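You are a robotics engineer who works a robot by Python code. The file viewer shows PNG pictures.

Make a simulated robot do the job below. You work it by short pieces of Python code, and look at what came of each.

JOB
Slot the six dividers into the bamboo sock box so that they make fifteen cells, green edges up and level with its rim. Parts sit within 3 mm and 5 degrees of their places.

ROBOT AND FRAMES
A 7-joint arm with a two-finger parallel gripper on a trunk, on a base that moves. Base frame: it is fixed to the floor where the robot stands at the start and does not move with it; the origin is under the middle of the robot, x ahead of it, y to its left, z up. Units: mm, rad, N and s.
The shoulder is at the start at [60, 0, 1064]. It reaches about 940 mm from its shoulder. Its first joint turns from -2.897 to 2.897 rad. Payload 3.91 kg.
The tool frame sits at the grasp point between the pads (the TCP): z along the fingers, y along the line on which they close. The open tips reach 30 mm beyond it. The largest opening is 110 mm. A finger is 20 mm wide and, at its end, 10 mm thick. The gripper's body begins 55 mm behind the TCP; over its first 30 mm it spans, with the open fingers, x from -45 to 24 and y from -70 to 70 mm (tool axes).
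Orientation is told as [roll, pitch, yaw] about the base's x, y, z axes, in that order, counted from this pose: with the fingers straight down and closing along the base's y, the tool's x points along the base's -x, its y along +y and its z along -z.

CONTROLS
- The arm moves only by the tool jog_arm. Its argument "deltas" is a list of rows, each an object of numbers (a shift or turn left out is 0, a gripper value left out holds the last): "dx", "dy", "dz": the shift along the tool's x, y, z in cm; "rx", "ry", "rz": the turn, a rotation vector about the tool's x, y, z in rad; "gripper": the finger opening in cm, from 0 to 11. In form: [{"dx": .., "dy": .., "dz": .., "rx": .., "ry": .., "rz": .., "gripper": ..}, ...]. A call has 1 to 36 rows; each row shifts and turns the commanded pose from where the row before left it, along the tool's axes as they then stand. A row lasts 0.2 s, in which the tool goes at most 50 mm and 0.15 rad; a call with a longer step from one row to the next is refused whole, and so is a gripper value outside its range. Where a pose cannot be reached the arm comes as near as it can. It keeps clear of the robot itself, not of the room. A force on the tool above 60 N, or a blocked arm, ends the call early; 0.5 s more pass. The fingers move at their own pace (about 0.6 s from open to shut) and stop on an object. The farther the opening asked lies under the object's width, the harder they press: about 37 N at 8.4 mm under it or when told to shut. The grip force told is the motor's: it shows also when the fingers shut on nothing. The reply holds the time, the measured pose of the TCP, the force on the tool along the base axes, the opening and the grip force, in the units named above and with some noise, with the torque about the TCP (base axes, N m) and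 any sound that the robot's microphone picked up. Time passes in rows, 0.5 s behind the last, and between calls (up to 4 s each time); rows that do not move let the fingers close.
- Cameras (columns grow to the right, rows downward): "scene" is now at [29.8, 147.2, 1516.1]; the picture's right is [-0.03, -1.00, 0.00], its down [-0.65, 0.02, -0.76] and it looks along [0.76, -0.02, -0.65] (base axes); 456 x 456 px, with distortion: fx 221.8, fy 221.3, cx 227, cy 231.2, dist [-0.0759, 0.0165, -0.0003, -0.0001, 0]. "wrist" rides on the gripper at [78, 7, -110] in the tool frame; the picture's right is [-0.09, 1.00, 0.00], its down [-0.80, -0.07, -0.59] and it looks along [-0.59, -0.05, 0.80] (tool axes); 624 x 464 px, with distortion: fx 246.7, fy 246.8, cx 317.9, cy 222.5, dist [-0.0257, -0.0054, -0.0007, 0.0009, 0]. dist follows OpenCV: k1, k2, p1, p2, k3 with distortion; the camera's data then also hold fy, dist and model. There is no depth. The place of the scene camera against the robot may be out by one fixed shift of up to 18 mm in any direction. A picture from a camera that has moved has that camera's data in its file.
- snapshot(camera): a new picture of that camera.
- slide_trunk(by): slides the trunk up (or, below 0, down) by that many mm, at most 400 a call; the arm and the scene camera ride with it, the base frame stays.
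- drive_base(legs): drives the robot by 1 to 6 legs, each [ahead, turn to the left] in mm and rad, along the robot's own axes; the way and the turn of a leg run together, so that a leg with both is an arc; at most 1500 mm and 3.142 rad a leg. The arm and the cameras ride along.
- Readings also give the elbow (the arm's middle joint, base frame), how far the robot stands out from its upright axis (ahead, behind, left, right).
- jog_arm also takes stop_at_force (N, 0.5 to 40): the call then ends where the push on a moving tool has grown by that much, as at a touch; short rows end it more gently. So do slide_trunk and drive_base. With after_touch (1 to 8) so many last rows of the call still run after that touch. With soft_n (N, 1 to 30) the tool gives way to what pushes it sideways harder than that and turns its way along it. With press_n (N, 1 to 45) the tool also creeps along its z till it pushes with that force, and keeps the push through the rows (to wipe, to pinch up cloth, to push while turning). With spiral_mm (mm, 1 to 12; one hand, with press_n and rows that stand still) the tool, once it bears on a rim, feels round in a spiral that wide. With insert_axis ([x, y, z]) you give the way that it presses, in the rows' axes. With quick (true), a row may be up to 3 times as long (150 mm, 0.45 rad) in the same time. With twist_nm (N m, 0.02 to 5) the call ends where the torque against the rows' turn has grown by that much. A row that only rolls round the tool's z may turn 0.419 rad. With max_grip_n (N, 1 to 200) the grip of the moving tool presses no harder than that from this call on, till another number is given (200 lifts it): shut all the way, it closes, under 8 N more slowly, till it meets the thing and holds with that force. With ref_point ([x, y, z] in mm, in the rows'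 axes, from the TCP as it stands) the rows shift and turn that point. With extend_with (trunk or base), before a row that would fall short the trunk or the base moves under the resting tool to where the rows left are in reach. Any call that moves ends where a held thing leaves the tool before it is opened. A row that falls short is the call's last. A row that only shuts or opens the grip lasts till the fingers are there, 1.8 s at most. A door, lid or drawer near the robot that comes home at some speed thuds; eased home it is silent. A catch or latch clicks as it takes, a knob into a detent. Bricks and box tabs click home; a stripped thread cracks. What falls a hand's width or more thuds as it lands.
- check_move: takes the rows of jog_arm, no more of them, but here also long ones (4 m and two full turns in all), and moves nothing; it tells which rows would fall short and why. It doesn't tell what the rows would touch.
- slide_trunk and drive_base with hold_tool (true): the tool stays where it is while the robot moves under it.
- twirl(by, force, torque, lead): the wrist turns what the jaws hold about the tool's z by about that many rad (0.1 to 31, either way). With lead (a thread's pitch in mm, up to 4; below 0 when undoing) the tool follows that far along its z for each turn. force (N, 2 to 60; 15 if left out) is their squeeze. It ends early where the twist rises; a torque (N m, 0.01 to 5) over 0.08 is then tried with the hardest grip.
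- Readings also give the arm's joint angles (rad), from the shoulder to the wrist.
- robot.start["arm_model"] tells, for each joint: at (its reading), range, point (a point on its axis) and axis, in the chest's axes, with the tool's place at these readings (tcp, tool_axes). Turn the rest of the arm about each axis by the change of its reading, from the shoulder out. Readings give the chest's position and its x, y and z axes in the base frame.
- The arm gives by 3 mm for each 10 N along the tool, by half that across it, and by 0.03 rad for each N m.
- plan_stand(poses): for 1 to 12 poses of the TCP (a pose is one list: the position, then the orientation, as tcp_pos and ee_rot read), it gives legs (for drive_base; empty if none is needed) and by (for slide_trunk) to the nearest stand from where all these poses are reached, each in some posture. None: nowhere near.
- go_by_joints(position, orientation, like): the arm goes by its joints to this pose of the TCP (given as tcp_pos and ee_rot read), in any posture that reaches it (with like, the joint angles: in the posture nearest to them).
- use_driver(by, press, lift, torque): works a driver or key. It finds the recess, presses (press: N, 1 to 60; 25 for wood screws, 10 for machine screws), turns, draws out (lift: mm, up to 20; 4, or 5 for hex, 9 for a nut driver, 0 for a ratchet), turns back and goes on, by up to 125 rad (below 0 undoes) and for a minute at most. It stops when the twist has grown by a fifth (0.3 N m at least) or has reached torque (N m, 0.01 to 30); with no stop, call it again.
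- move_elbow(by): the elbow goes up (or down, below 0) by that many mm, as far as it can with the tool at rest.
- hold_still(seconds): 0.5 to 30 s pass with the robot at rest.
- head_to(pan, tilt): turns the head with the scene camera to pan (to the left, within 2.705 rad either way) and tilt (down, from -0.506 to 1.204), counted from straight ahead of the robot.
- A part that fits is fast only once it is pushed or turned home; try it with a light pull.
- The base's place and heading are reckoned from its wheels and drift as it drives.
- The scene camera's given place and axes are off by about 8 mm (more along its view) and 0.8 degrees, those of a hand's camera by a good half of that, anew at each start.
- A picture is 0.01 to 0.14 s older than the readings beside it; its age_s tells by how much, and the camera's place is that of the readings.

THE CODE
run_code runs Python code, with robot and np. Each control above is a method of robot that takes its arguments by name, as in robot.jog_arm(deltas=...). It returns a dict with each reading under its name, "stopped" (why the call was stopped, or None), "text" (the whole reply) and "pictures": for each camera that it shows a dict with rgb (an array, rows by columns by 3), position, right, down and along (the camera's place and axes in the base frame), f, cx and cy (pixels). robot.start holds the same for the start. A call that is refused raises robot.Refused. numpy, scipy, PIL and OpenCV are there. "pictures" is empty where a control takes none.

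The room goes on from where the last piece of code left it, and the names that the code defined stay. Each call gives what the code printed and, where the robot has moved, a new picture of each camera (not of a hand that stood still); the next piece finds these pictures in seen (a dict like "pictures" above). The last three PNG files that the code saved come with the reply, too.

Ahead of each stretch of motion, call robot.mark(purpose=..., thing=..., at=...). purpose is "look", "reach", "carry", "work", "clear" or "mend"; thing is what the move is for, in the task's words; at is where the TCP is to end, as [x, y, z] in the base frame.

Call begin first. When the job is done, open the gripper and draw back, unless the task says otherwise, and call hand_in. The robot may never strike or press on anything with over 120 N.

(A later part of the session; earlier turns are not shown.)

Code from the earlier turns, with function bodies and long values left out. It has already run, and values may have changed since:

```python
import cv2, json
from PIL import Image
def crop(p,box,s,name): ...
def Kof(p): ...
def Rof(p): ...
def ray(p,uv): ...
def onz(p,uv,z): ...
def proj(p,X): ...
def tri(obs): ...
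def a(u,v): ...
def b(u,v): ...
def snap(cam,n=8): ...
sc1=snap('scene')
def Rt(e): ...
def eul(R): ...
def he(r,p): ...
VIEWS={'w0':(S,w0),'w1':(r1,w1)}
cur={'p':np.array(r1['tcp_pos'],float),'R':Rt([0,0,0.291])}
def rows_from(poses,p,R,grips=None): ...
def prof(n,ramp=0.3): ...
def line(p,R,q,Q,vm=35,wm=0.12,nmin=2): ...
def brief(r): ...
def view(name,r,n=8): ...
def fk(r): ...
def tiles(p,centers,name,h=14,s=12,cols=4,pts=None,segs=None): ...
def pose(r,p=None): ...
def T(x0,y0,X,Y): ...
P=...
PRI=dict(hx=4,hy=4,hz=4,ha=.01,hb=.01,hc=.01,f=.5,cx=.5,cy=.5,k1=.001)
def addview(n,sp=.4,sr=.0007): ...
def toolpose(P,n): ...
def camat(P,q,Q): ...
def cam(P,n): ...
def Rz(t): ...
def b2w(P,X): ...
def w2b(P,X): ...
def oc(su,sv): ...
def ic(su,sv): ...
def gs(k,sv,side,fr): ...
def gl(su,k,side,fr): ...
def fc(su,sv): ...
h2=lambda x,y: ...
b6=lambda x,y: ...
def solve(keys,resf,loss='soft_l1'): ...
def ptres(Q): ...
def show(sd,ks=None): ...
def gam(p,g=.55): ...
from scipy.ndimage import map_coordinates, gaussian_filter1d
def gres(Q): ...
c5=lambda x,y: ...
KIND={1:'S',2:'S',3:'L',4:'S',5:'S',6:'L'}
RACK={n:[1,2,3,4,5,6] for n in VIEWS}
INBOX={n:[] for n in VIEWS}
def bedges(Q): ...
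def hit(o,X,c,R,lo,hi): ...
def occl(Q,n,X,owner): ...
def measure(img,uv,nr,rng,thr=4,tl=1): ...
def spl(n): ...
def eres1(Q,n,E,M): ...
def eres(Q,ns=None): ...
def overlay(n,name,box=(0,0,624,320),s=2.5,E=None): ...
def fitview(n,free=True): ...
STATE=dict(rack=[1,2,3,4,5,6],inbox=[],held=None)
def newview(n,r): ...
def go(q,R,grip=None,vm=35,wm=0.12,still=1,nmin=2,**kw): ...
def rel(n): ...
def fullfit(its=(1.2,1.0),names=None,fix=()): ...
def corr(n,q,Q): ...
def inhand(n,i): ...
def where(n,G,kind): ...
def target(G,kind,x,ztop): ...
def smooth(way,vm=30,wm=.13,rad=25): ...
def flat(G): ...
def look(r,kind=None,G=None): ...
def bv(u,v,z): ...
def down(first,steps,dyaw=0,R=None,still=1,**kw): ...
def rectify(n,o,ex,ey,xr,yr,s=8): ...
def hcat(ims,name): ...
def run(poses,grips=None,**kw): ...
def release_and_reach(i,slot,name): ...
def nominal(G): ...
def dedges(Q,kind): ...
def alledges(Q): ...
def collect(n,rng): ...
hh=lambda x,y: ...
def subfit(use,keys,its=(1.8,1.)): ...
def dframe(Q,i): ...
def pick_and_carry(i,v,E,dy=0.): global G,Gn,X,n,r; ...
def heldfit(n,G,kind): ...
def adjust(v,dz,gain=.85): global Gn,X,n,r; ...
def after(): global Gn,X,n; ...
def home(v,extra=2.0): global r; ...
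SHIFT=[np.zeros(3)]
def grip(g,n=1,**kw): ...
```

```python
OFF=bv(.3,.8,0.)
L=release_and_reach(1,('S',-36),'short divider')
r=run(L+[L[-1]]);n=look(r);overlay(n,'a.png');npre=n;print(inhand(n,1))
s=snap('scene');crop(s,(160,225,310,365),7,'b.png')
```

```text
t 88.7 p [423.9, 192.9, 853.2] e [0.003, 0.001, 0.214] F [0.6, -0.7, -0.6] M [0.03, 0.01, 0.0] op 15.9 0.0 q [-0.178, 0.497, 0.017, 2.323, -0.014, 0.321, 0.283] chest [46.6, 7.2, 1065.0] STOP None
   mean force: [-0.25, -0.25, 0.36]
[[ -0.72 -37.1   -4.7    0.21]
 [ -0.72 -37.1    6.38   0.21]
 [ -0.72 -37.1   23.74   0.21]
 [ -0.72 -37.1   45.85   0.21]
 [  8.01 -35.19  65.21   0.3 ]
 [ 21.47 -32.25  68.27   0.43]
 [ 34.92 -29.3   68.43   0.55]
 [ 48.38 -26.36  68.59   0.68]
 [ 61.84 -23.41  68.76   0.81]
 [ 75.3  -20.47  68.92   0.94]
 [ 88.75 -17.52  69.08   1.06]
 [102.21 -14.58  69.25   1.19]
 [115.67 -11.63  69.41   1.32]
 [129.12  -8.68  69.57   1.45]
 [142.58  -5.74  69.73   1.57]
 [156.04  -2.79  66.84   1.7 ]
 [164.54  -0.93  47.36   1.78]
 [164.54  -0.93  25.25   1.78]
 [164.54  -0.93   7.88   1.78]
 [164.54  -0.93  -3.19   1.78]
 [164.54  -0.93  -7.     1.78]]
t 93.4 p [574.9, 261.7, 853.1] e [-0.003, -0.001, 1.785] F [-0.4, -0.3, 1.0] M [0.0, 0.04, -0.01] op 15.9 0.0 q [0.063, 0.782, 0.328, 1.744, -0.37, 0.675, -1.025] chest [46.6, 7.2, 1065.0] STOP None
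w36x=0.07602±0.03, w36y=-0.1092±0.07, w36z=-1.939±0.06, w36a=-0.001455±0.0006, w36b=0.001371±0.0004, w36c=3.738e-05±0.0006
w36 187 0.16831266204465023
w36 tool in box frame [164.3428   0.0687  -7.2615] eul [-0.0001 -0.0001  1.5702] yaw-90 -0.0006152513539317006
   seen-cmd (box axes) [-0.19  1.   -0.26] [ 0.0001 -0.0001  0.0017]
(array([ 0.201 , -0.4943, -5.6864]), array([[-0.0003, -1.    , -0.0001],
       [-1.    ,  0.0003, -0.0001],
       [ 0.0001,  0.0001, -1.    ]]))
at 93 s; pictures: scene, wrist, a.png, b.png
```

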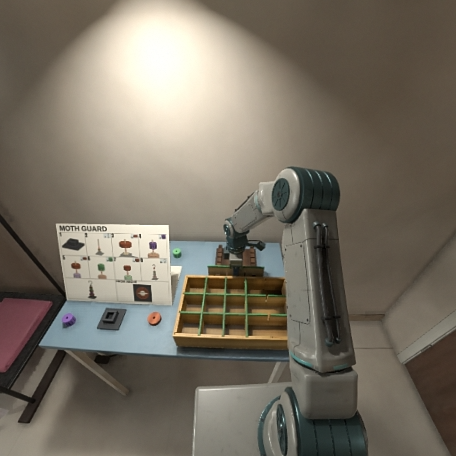

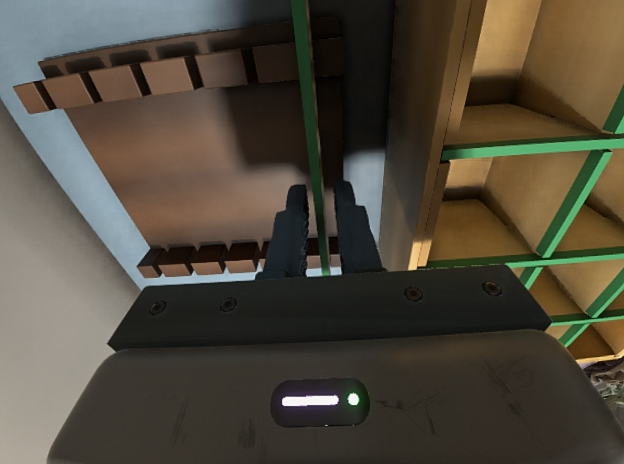

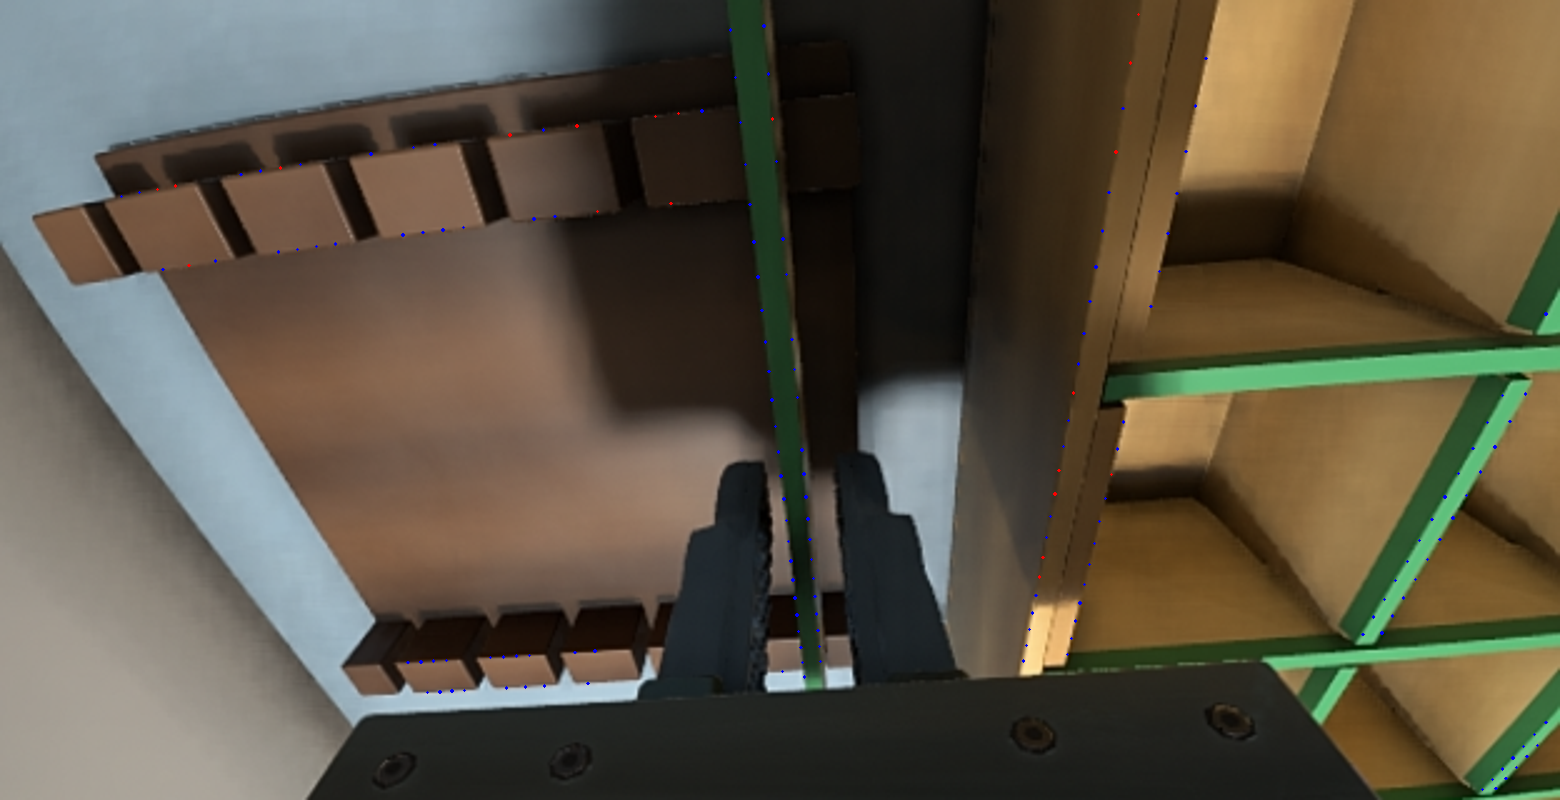

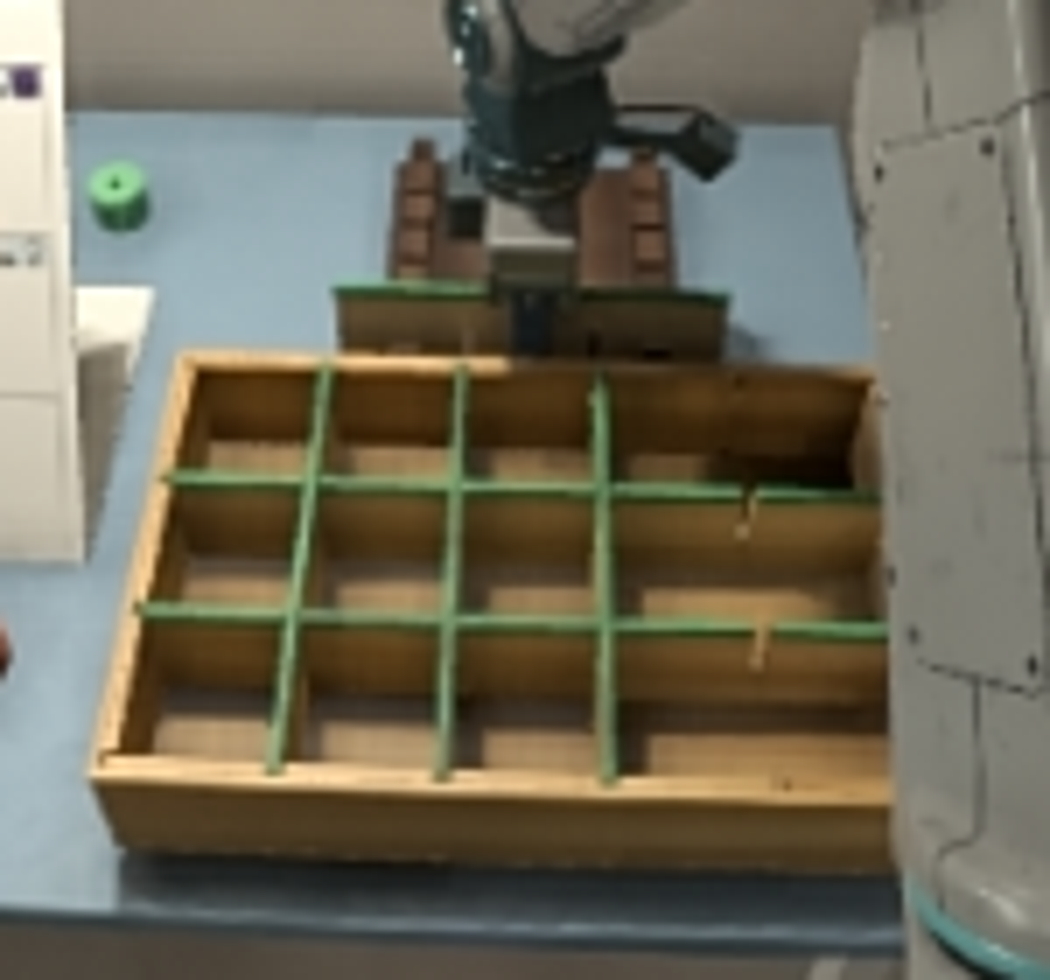

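```python
SHIFT[0]=bv(.3,0,0)
pick_and_carry(1,-108,bv(.2,.8,.5),0.)
```

```text
t 94.2 p [575.8, 263.2, 853.3] e [-0.003, -0.001, 1.785] F [-0.3, -0.4, -0.2] M [0.02, -0.04, -0.02] op 3.2 36.8 q [0.063, 0.784, 0.328, 1.74, -0.37, 0.677, -1.026] chest [46.7, 7.3, 1065.0] STOP None
w37x=-0.00592±0.07, w37y=-0.6338±0.09, w37z=-1.607±0.09, w37a=-0.00216±0.0008, w37b=0.0002006±0.0004, w37c=0.001938±0.0009
w37 141 0.1433916772478911
w37 tool in box frame [165.2661  -0.0549  -7.1105] eul [-0.001   0.0009  1.5721] yaw-90 0.0013308197458603566
   seen-cmd (box axes) [ 0.43  0.88 -0.11] [-0.0009 -0.001   0.0036]
in hand before/after [ 0.201  -0.4943 -5.6864] [ 0.0826  0.4245 -5.5357] [-1.      0.0003  0.0001] [-1.     -0.0016 -0.0009]
held [ 0.0906 -0.2372 -5.535 ] [-0.9999 -0.0121 -0.0009]
[[ 164.84   -0.93   -2.91    1.78]
 [ 164.84   -0.93    8.93    1.78]
 [ 164.84   -0.93   27.22    1.78]
 [ 164.84   -0.93   49.99    1.78]
 [ 164.53   -1.14   74.76    1.78]
 [ 153.02   -8.66   89.24    1.67]
 [ 138.95  -17.86   89.52    1.54]
 [ 124.88  -27.06   89.26    1.4 ]
 [ 110.8   -36.27   89.01    1.27]
 [  96.73  -45.47   88.75    1.13]
 [  82.66  -54.67   88.49    1.  ]
 [  68.58  -63.87   88.23    0.87]
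 [  54.51  -73.07   87.97    0.73]
 [  40.44  -82.28   87.71    0.6 ]
 [  26.41  -91.45   87.45    0.47]
 [  13.53  -99.87   87.22    0.34]
 [   3.17 -106.64   82.9     0.24]
 [  -0.08 -108.77   72.06    0.21]
 [  -0.12 -108.8    67.96    0.21]]
t 98.3 p [439.0, 122.9, 928.9] e [0.0, 0.004, 0.212] F [0.4, 0.6, 0.1] M [-0.02, 0.0, -0.04] op 3.2 37.1 q [0.037, 0.284, 0.035, 2.337, -0.019, 0.524, 0.091] chest [46.7, 7.2, 1065.0] STOP None
w38x=-0.5811±0.08, w38y=0.4572±0.2, w38z=-0.7078±0.2, w38a=-0.0006065±0.0008, w38b=0.0006649±0.001, w38c=0.0008938±0.0004
w38 337 0.12043078173635759
w38 tool in box frame [   0.9053 -106.8931   69.6117] eul [-0.0002  0.0043 -0.0001] yaw-90 -1.570872234394465
   seen-cmd (box axes) [1.03 1.91 1.65] [-0.0001  0.0034  0.0009]
held [ 0.0829 -0.1799 -5.5357] [-1.     -0.0016 -0.0009]
bottom ends [-109.65 -106.9     6.52] [ 110.87 -107.26    5.77] bottom mid [   0.61 -107.08    6.15] top mid [   0.85 -107.07   75.15]
at 98 s; pictures: scene, wrist, a.png, b.png
```

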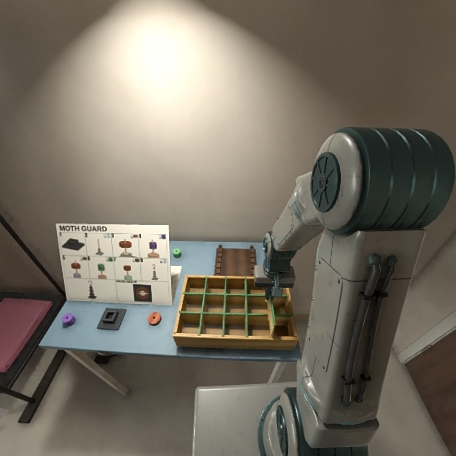

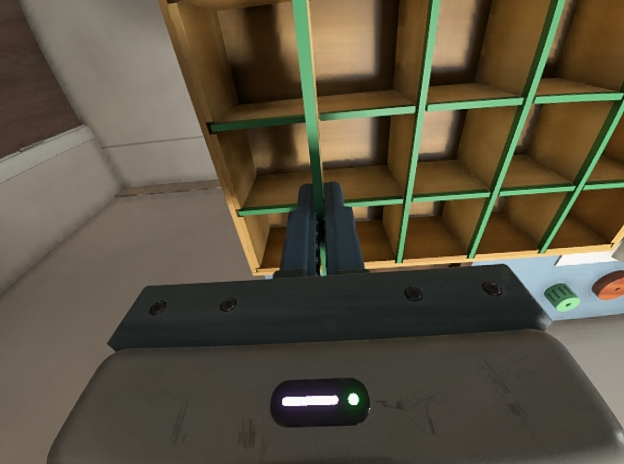

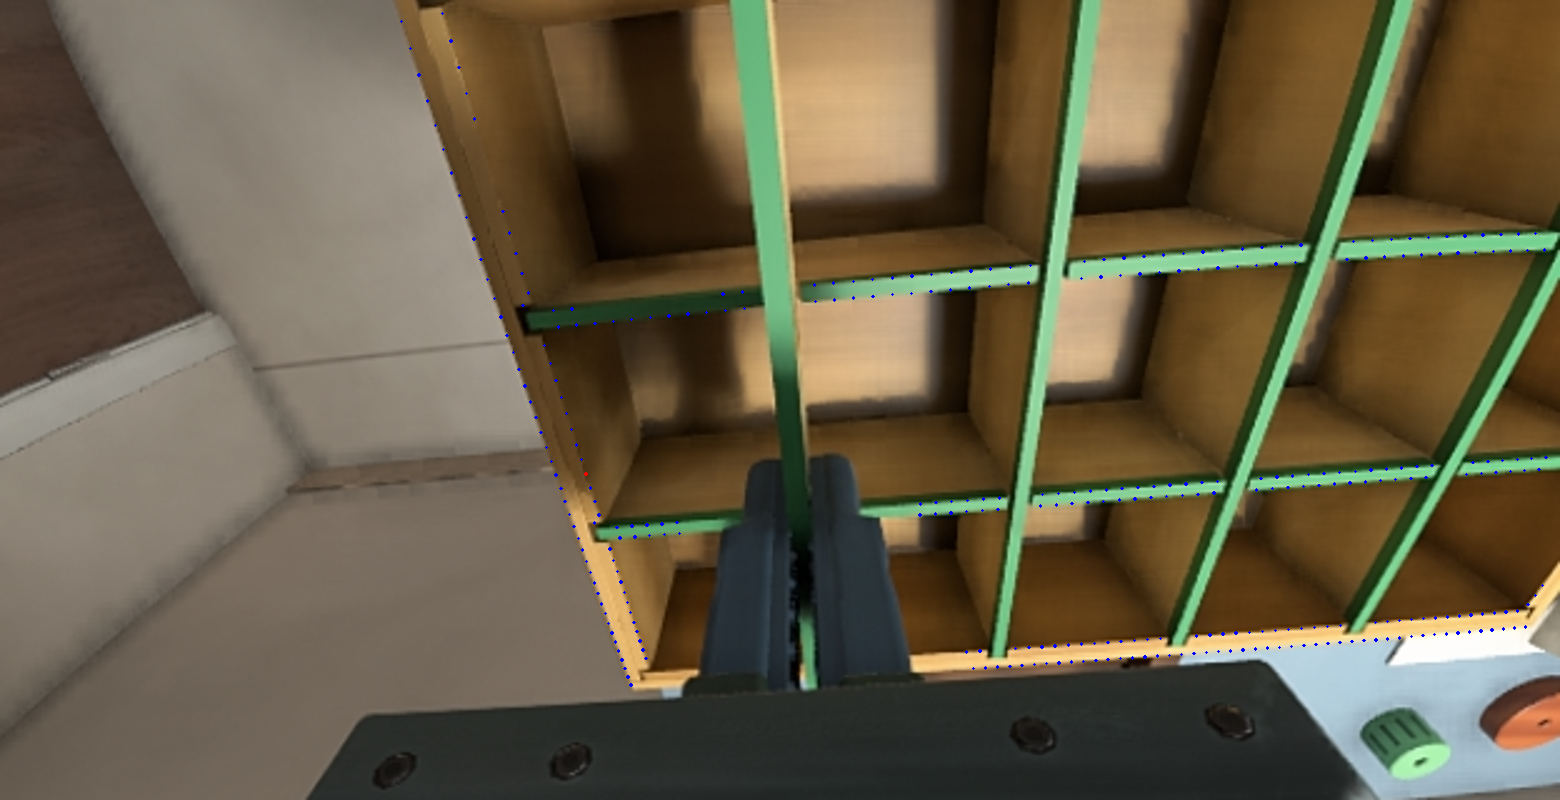

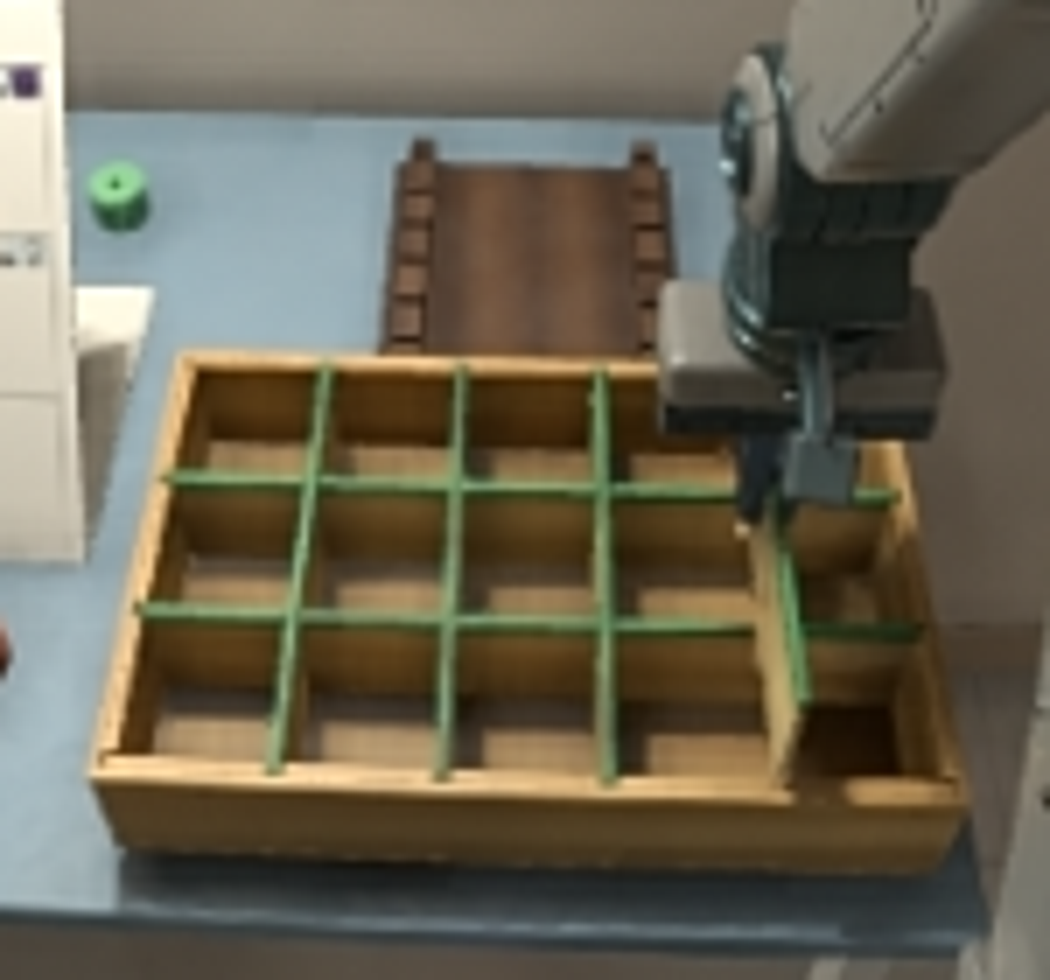

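```python
r=down(bv(-.25,-.75,-1.5),[2,2,2,2,2,3,4,4,4],still=0,stop_at_force=7);after()
```

```text
t 100.8 p [438.2, 121.8, 901.0] e [-0.001, 0.004, 0.216] F [-0.3, -0.3, -0.1] M [0.0, -0.03, -0.02] op 3.2 37.4 q [0.033, 0.353, 0.031, 2.353, -0.024, 0.438, 0.096] chest [46.5, 7.2, 1065.0] STOP None
w39x=-0.5881±0.09, w39y=-0.182±0.1, w39z=-1.01±0.2, w39a=-0.0003048±0.0008, w39b=-0.0002897±0.001, w39c=-0.0004762±0.0004
w39 243 0.1177171648862625
w39 tool in box frame [  -0.1147 -107.524    42.2113] eul [-0.0003  0.0023 -0.0007] yaw-90 -1.5714861606672759
   seen-cmd (box axes) [0.26 2.03 0.75] [-0.0003  0.0014  0.0003]
held [ 0.083  -0.1793 -5.5357] [-1.     -0.002  -0.0009]
bottom ends [-110.54 -107.42  -21.1 ] [ 109.98 -108.02  -21.41] bottom mid [  -0.28 -107.72  -21.25] top mid [  -0.19 -107.7    47.75]
at 101 s; pictures: scene, wrist, b.png
```

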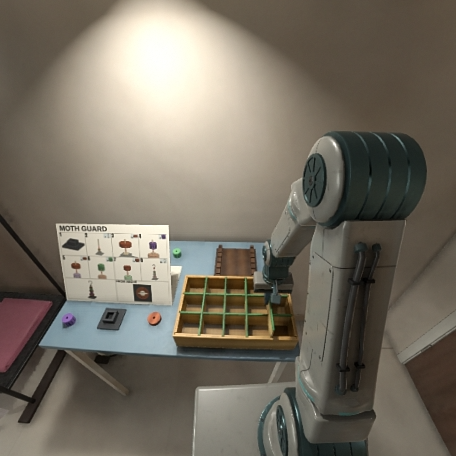

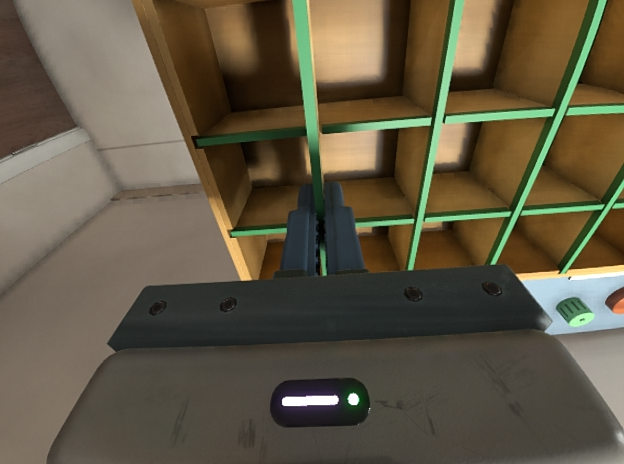

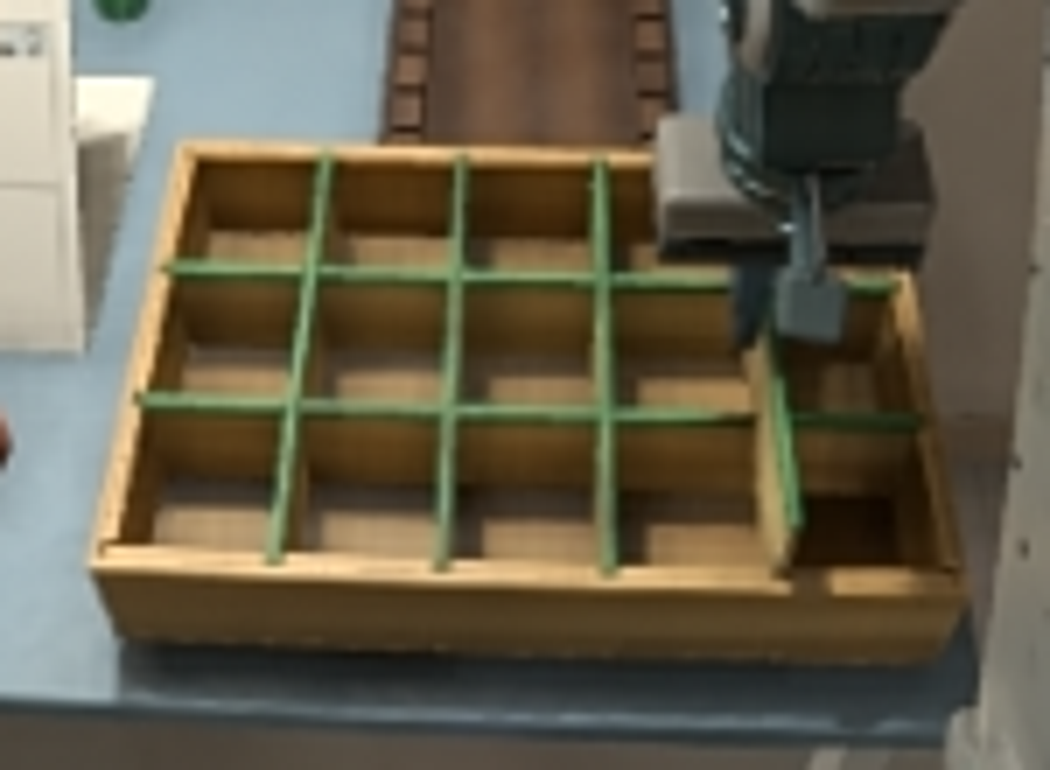

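```python
home(-107.8,1.6)
```

```text
t 104.0 p [438.4, 120.0, 854.4] e [0.004, 0.001, 0.215] F [1.4, 2.7, 6.4] M [0.1, 0.06, 0.0] op 3.2 37.0 q [0.035, 0.485, 0.026, 2.361, -0.03, 0.295, 0.094] chest [46.5, 7.2, 1065.2] STOP None
w40x=-0.5739±0.1, w40y=0.0624±0.2, w40z=-1.935±0.2, w40a=0.001832±0.001, w40b=-0.001491±0.001, w40c=0.000825±0.0005
w40 148 0.10237821896367288
w40 tool in box frame [   0.4708 -108.8609   -5.935 ] eul [ 0.0052 -0.0022  0.0012] yaw-90 -1.5696210233946357
   seen-cmd (box axes) [0.66 0.77 1.95] [ 0.0052 -0.0031  0.0022]
held [ 0.0827 -0.1155 -5.5357] [-1.     -0.0007 -0.0009]
bottom ends [-109.67 -108.7   -69.74] [ 110.85 -108.59  -69.06] bottom mid [   0.59 -108.64  -69.4 ] top mid [   0.38 -109.01   -0.4 ]
at 104 s; pictures: scene, wrist, b.png
```

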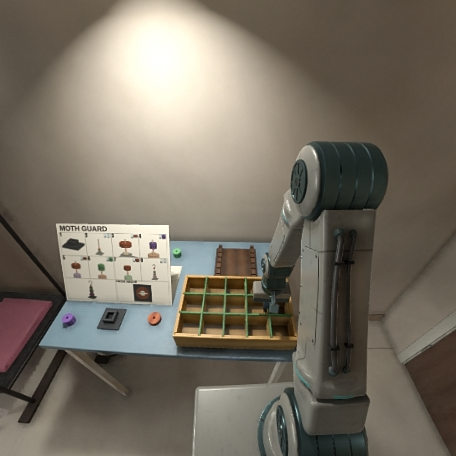

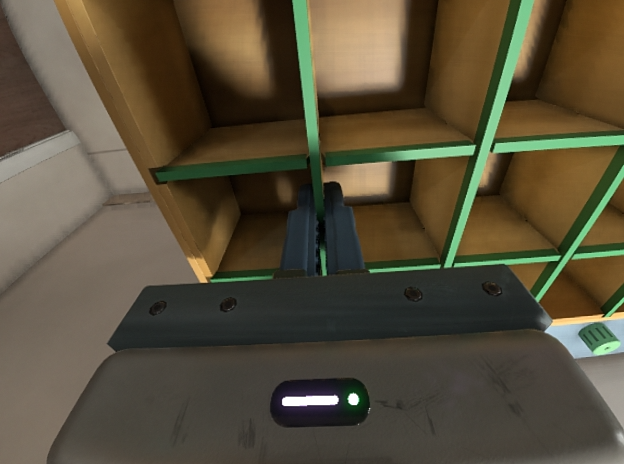

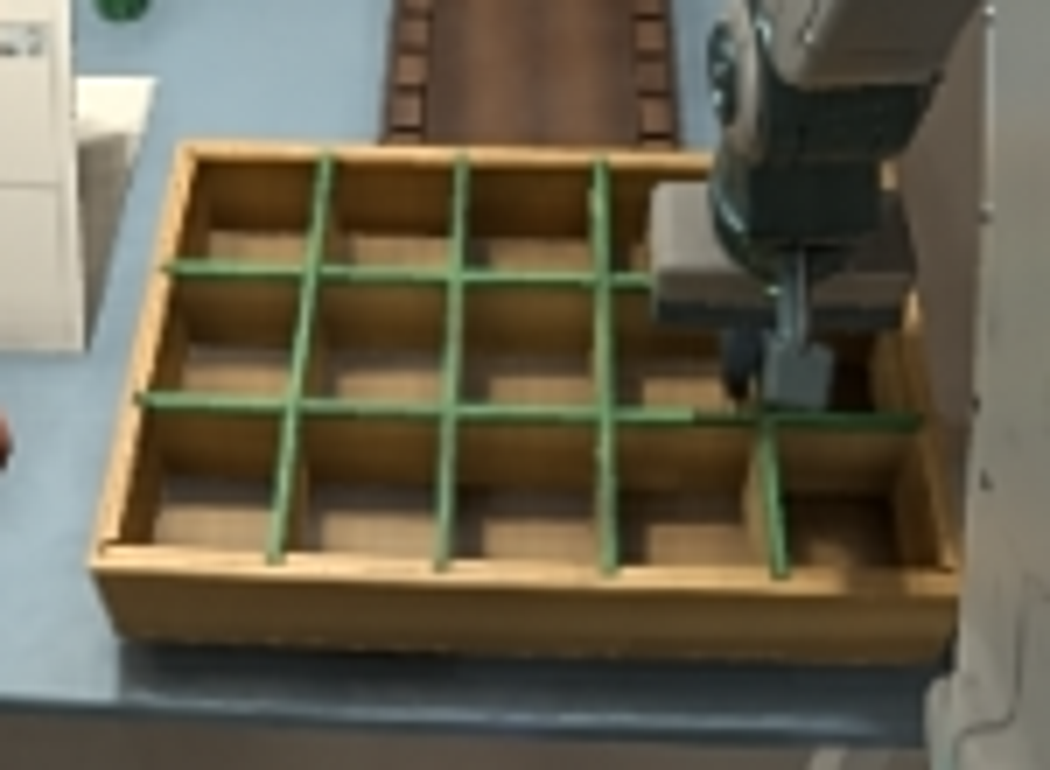

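```python
end=cur['p']+[0,0,175]
robot.mark(purpose='clear',thing='short divider',at=end.tolist())
r=grip(1.8,1);assert r['opening']>14
STATE['held']=None;STATE['inbox'].append(('S',-108))
L=line(cur['p'],cur['R'],end,cur['R'],vm=28)
r=run(L+[L[-1]],[11. if l[0][2]-cur['p'][2]>70 else None for l in L]+[None])
STATE['inbox']=[];STATE['rack']=[1,2,3,4,5,6]
for i,v in((5,108),(4,36),(2,-36),(1,-108)):P.update({f'd{i}u':0.,f'd{i}v':v,f'd{i}t':-np.pi/2,f'd{i}z':1.8})
n=look(r)
RACK['w33']=[3,6,5,4];INBOX['w33']=[];RACK['w38']=[3,6,5,4,2];INBOX['w38']=[];RACK['w27']=[3,6,5];INBOX['w27']=[]
for m in('w27','w33','w38',n):
    for k in 'xyz':PRI[m+k]=1.5
    for k in 'abc':PRI[m+k]=.003
subfit([n,'w27','w33','w38'],[f'd{i}{k}' for i in range(1,7) for k in 'uvtzp'])
for i in range(1,7):
    o,R=dframe(P,i);Lh=P['L'+KIND[i]]/2;print(i,KIND[i],'top ends',w2b(P,o-R[:,1]*Lh).round(1),w2b(P,o+R[:,1]*Lh).round(1))
overlay(n,'a.png',(180,0,624,280),3.4)
s=snap('scene');crop(s,(160,225,310,365),7,'b.png')
hcat([Image.fromarray(x['rgb'].astype(np.uint8)).crop((30,210,310,370)).resize((840,480),Image.BICUBIC) for x in(sc1,s)],'c.png')
```

```text
t 105.0 p [438.4, 120.0, 854.4] e [0.002, 0.0, 0.213] F [-0.9, 1.1, -0.7] M [0.01, 0.0, 0.0] op 18.1 0.1 q [0.031, 0.485, 0.026, 2.361, -0.03, 0.295, 0.096] chest [46.6, 7.2, 1065.0] STOP None
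   mean force: [-0.02, -0.55, 0.08]
t 107.1 p [441.9, 118.3, 1027.5] e [0.002, 0.001, 0.213] F [0.2, 0.7, -0.6] M [0.02, 0.03, 0.01] op 109.7 0.0 q [0.056, 0.077, 0.04, 2.232, 0.0, 0.836, 0.059] chest [46.5, 7.2, 1065.0] STOP None
w41x=-1.145±0.1, w41y=-0.4188±0.07, w41z=-1.562±0.08, w41a=0.001631±0.0004, w41b=-0.0031±0.0006, w41c=-0.0008083±0.0002
w41 831 0.13241302798853688
w41 tool in box frame [   1.6571 -111.4821  167.8206] eul [ 0.0037 -0.0005  0.0003] yaw-90 -1.5704786873210757
   seen-cmd (box axes) [ 1.84 -1.85  0.7 ] [ 0.0037 -0.0014  0.0013]
d1u=6.13±0.5, d1v=-108.2±0.07, d1t=-1.57±0.0008, d1z=7.339±6, d1p=0.04305±0.09, d2u=-9.786±1, d2v=-35.9±0.3, d2t=-1.571±0.003, d2z=2.164±0.8, d2p=0.002874±0.009, d3u=-35.75±0.04, d3v=0.02503±0.08, d3t=0.001443±0.0004, d3z=1.658±0.1, d3p=0.001207±0.001, d4u=-0.4633±4e+02, d4v=36.19±0.7, d4t=-1.569±0.002, d4z=1.873±0.4, d4p=-0.0005902±0.003, d5u=6.725±1e+01, d5v=108.3±0.1, d5t=-1.574±0.001, d5z=1.779±0.2, d5p=0.005097±0.002, d6u=36.19±0.06, d6v=0.01305±0.08, d6t=0.0006931±0.0007, d6z=1.831±0.09, d6p=-0.0008219±0.001
{'w41': (842, 0.109), 'w27': (526, 0.103), 'w33': (561, 0.097), 'w38': (535, 0.094)}
1 S top ends [-104.  -108.3    1. ] [ 116.3 -108.1   10.5]
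2 S top ends [-120.   -35.9    0.3] [100.5 -35.9   0.9]
3 L top ends [ -35.5 -181.4   -0.1] [-36.  181.5   0.3]
4 S top ends [-110.7   36.     0.4] [109.8  36.4   0.2]
5 S top ends [-103.5  108.6   -0.4] [117.  108.    0.8]
6 L top ends [  36.3 -181.4    0.4] [ 36.1 181.4   0.1]
at 107 s; pictures: scene, wrist, a.png, b.png, c.png
```

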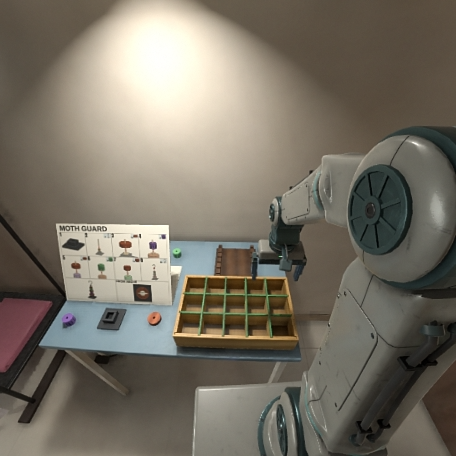

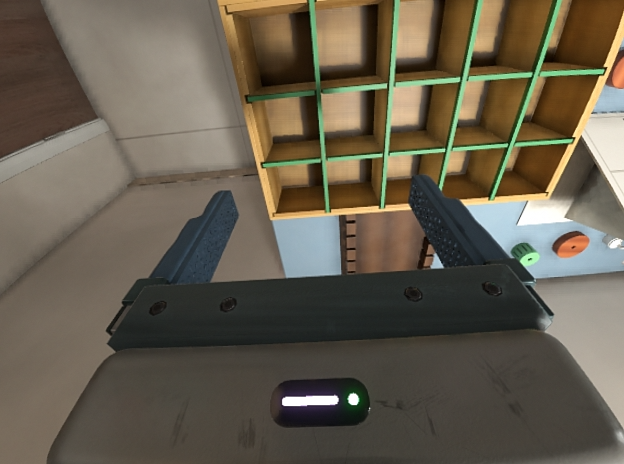

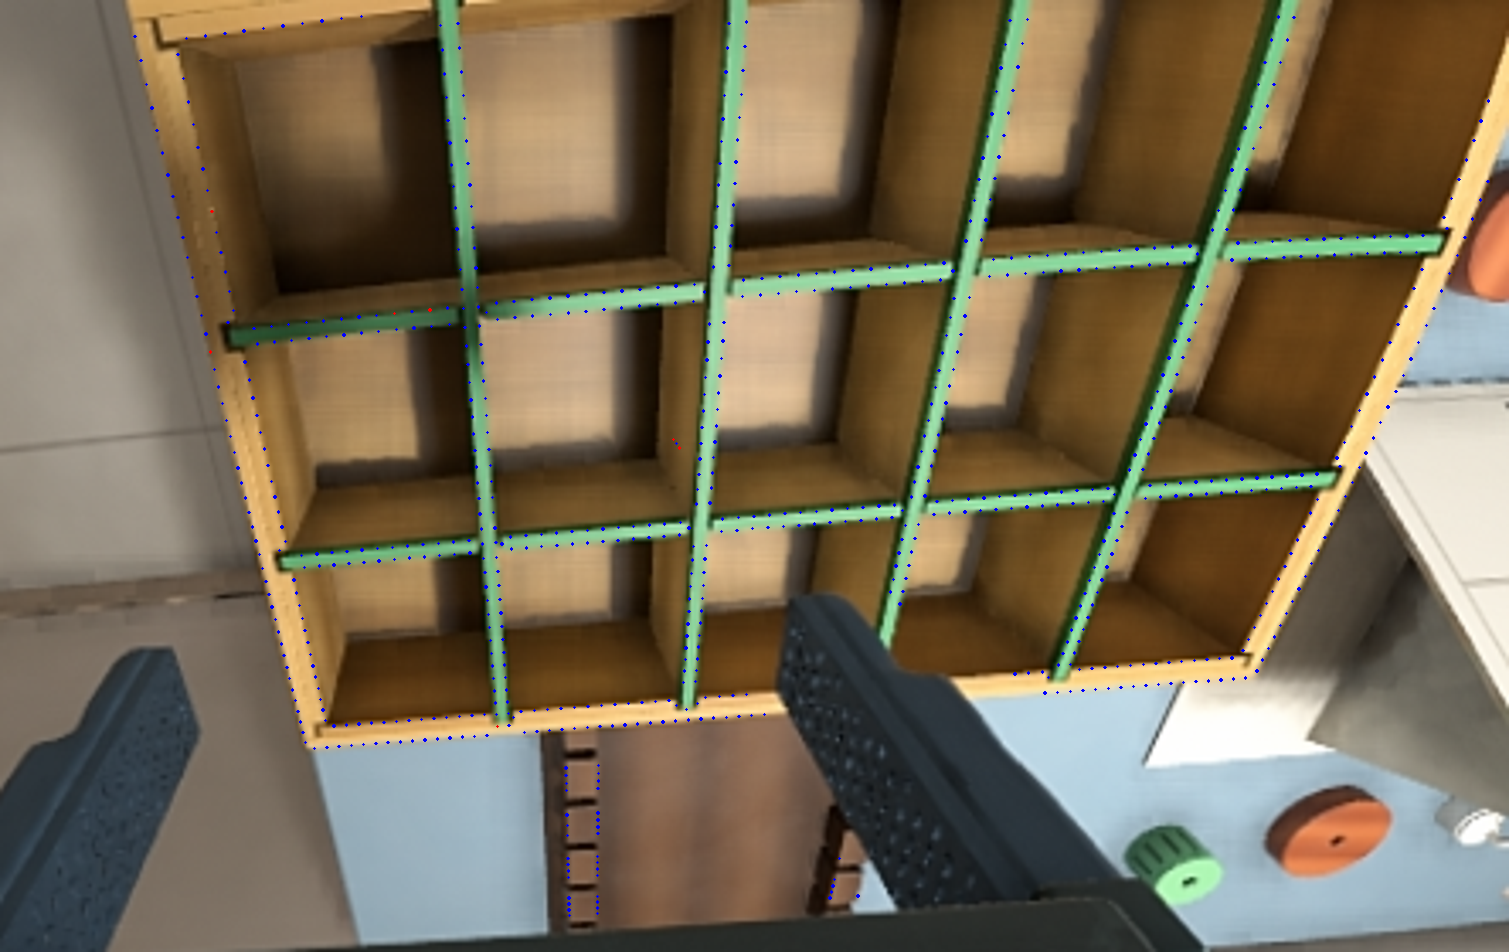

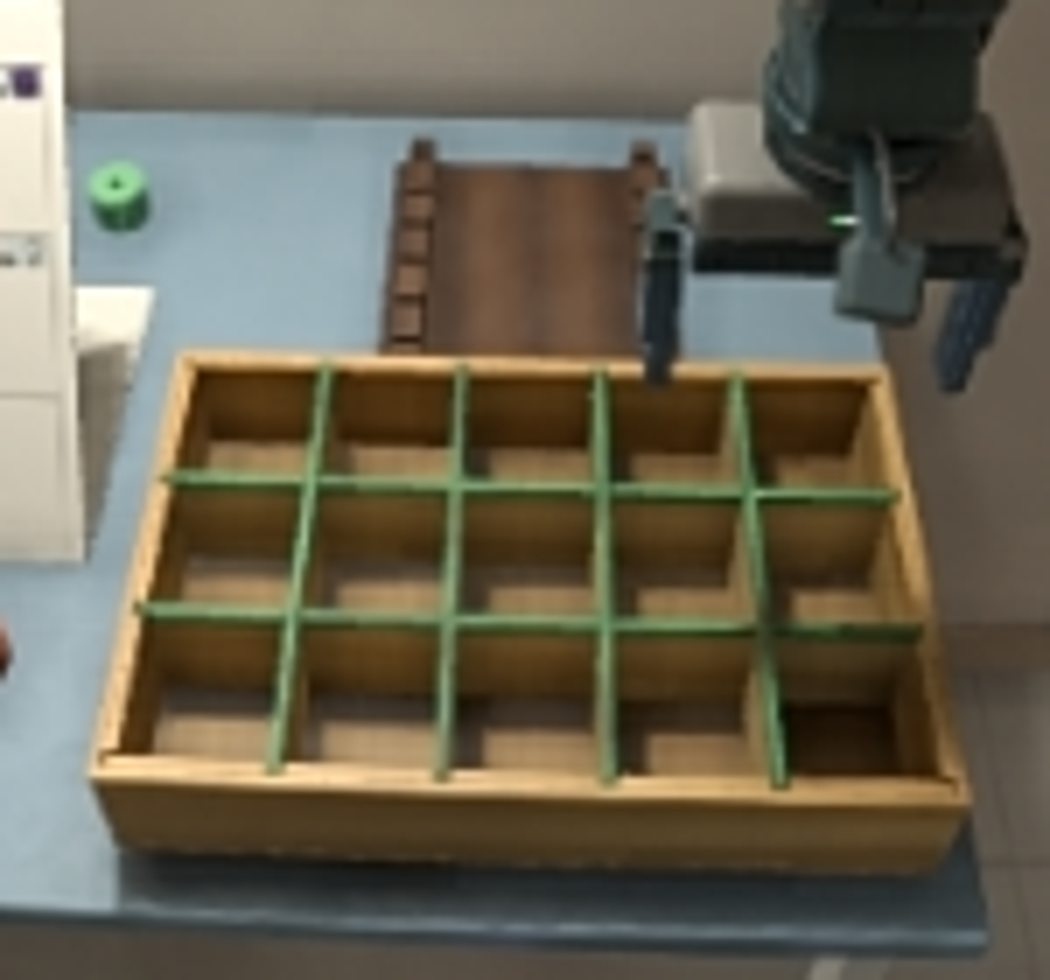

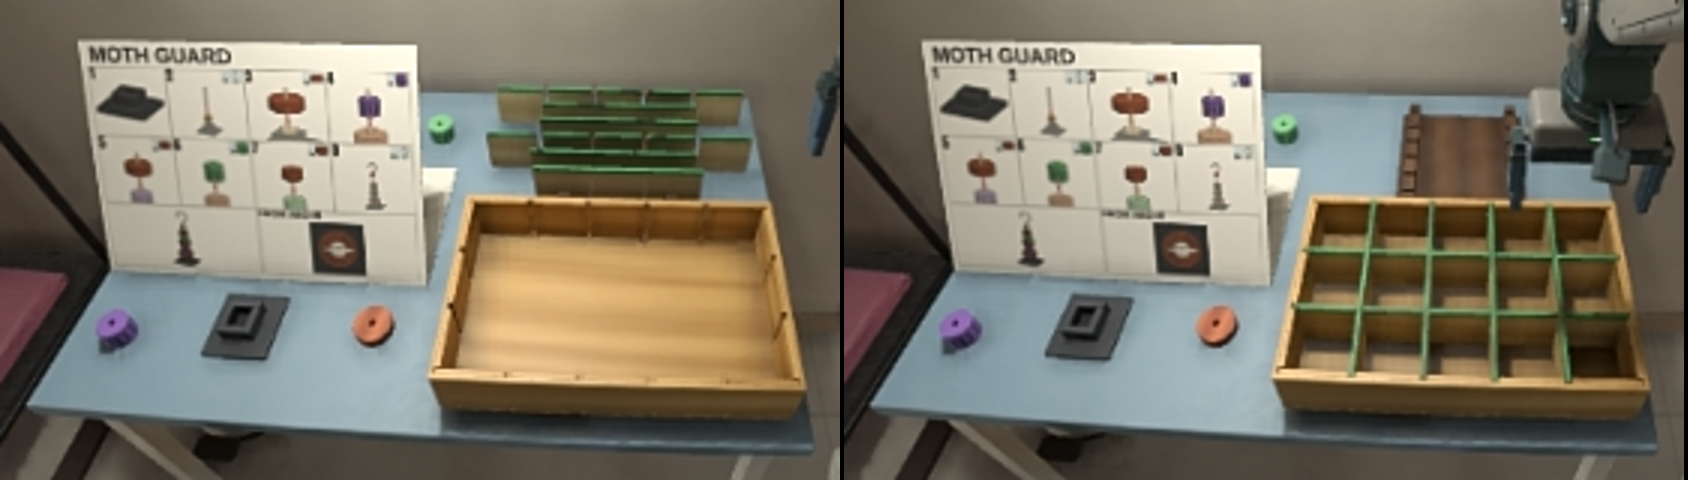

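```python
def green_end(c,img,v,sg):
    us=np.arange(95,122,.1)*sg;X=b2w(P,np.c_[us,np.full(len(us),v),np.zeros(len(us))]);uv=proj(c,X)
    g=map_coordinates(img[...,1]-img[...,0],[uv[:,1],uv[:,0]],order=3);mid=(g[:60].mean()+g[150:].min())/2
    return round(float(us[np.argmax(g<mid)]),1)
print('wrist, far ends on the rim plane',[green_end(cam(P,n),VIEWS[n][1]['rgb'],v,1) for v in(108.2,-35.9,-108.2)])
s7=lambda x,y:(160+x/7-.5,225+y/7-.5)
obj=b2w(P,[[P['A'],P['B'],0],[P['A'],-P['B'],0],[-P['A'],-P['B'],0],[-P['A'],P['B'],0]]);im=np.array([s7(180,350),s7(890,367),s7(971,803),s7(89,777)])
ok,rv,tv=cv2.solvePnP(obj,im,Kof(s),np.array(s['dist']),flags=cv2.SOLVEPNP_SQPNP);Rm=cv2.Rodrigues(rv)[0];cs=dict(s);cs.update(position=(-Rm.T@tv).ravel(),right=Rm[0],down=Rm[1],along=Rm[2])
for sg in(1,-1):print('scene ends',[green_end(cs,s['rgb'],v,sg) for v in(108,36,-36,-108)])
tiles(VIEWS[n][1],[(327,208),(382,205),(492,196),(322,160)],'a.png')
```

```text
wrist, far ends on the rim plane [110.4, 110.4, 110.4]
scene ends [105.9, 107.4, 108.5, 106.0]
scene ends [-109.3, -108.8, -109.3, -108.6]
at 107 s; pictures: a.png
```

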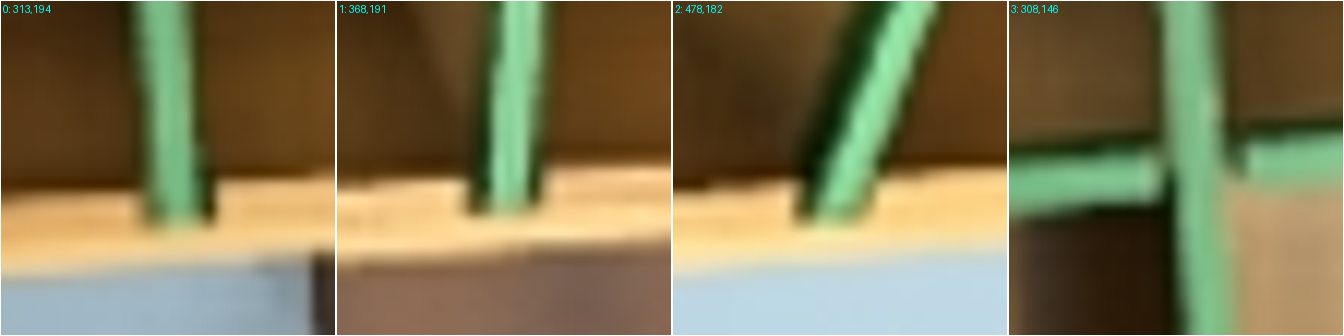

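Request:
hand_in()

```text
Handed in.
```

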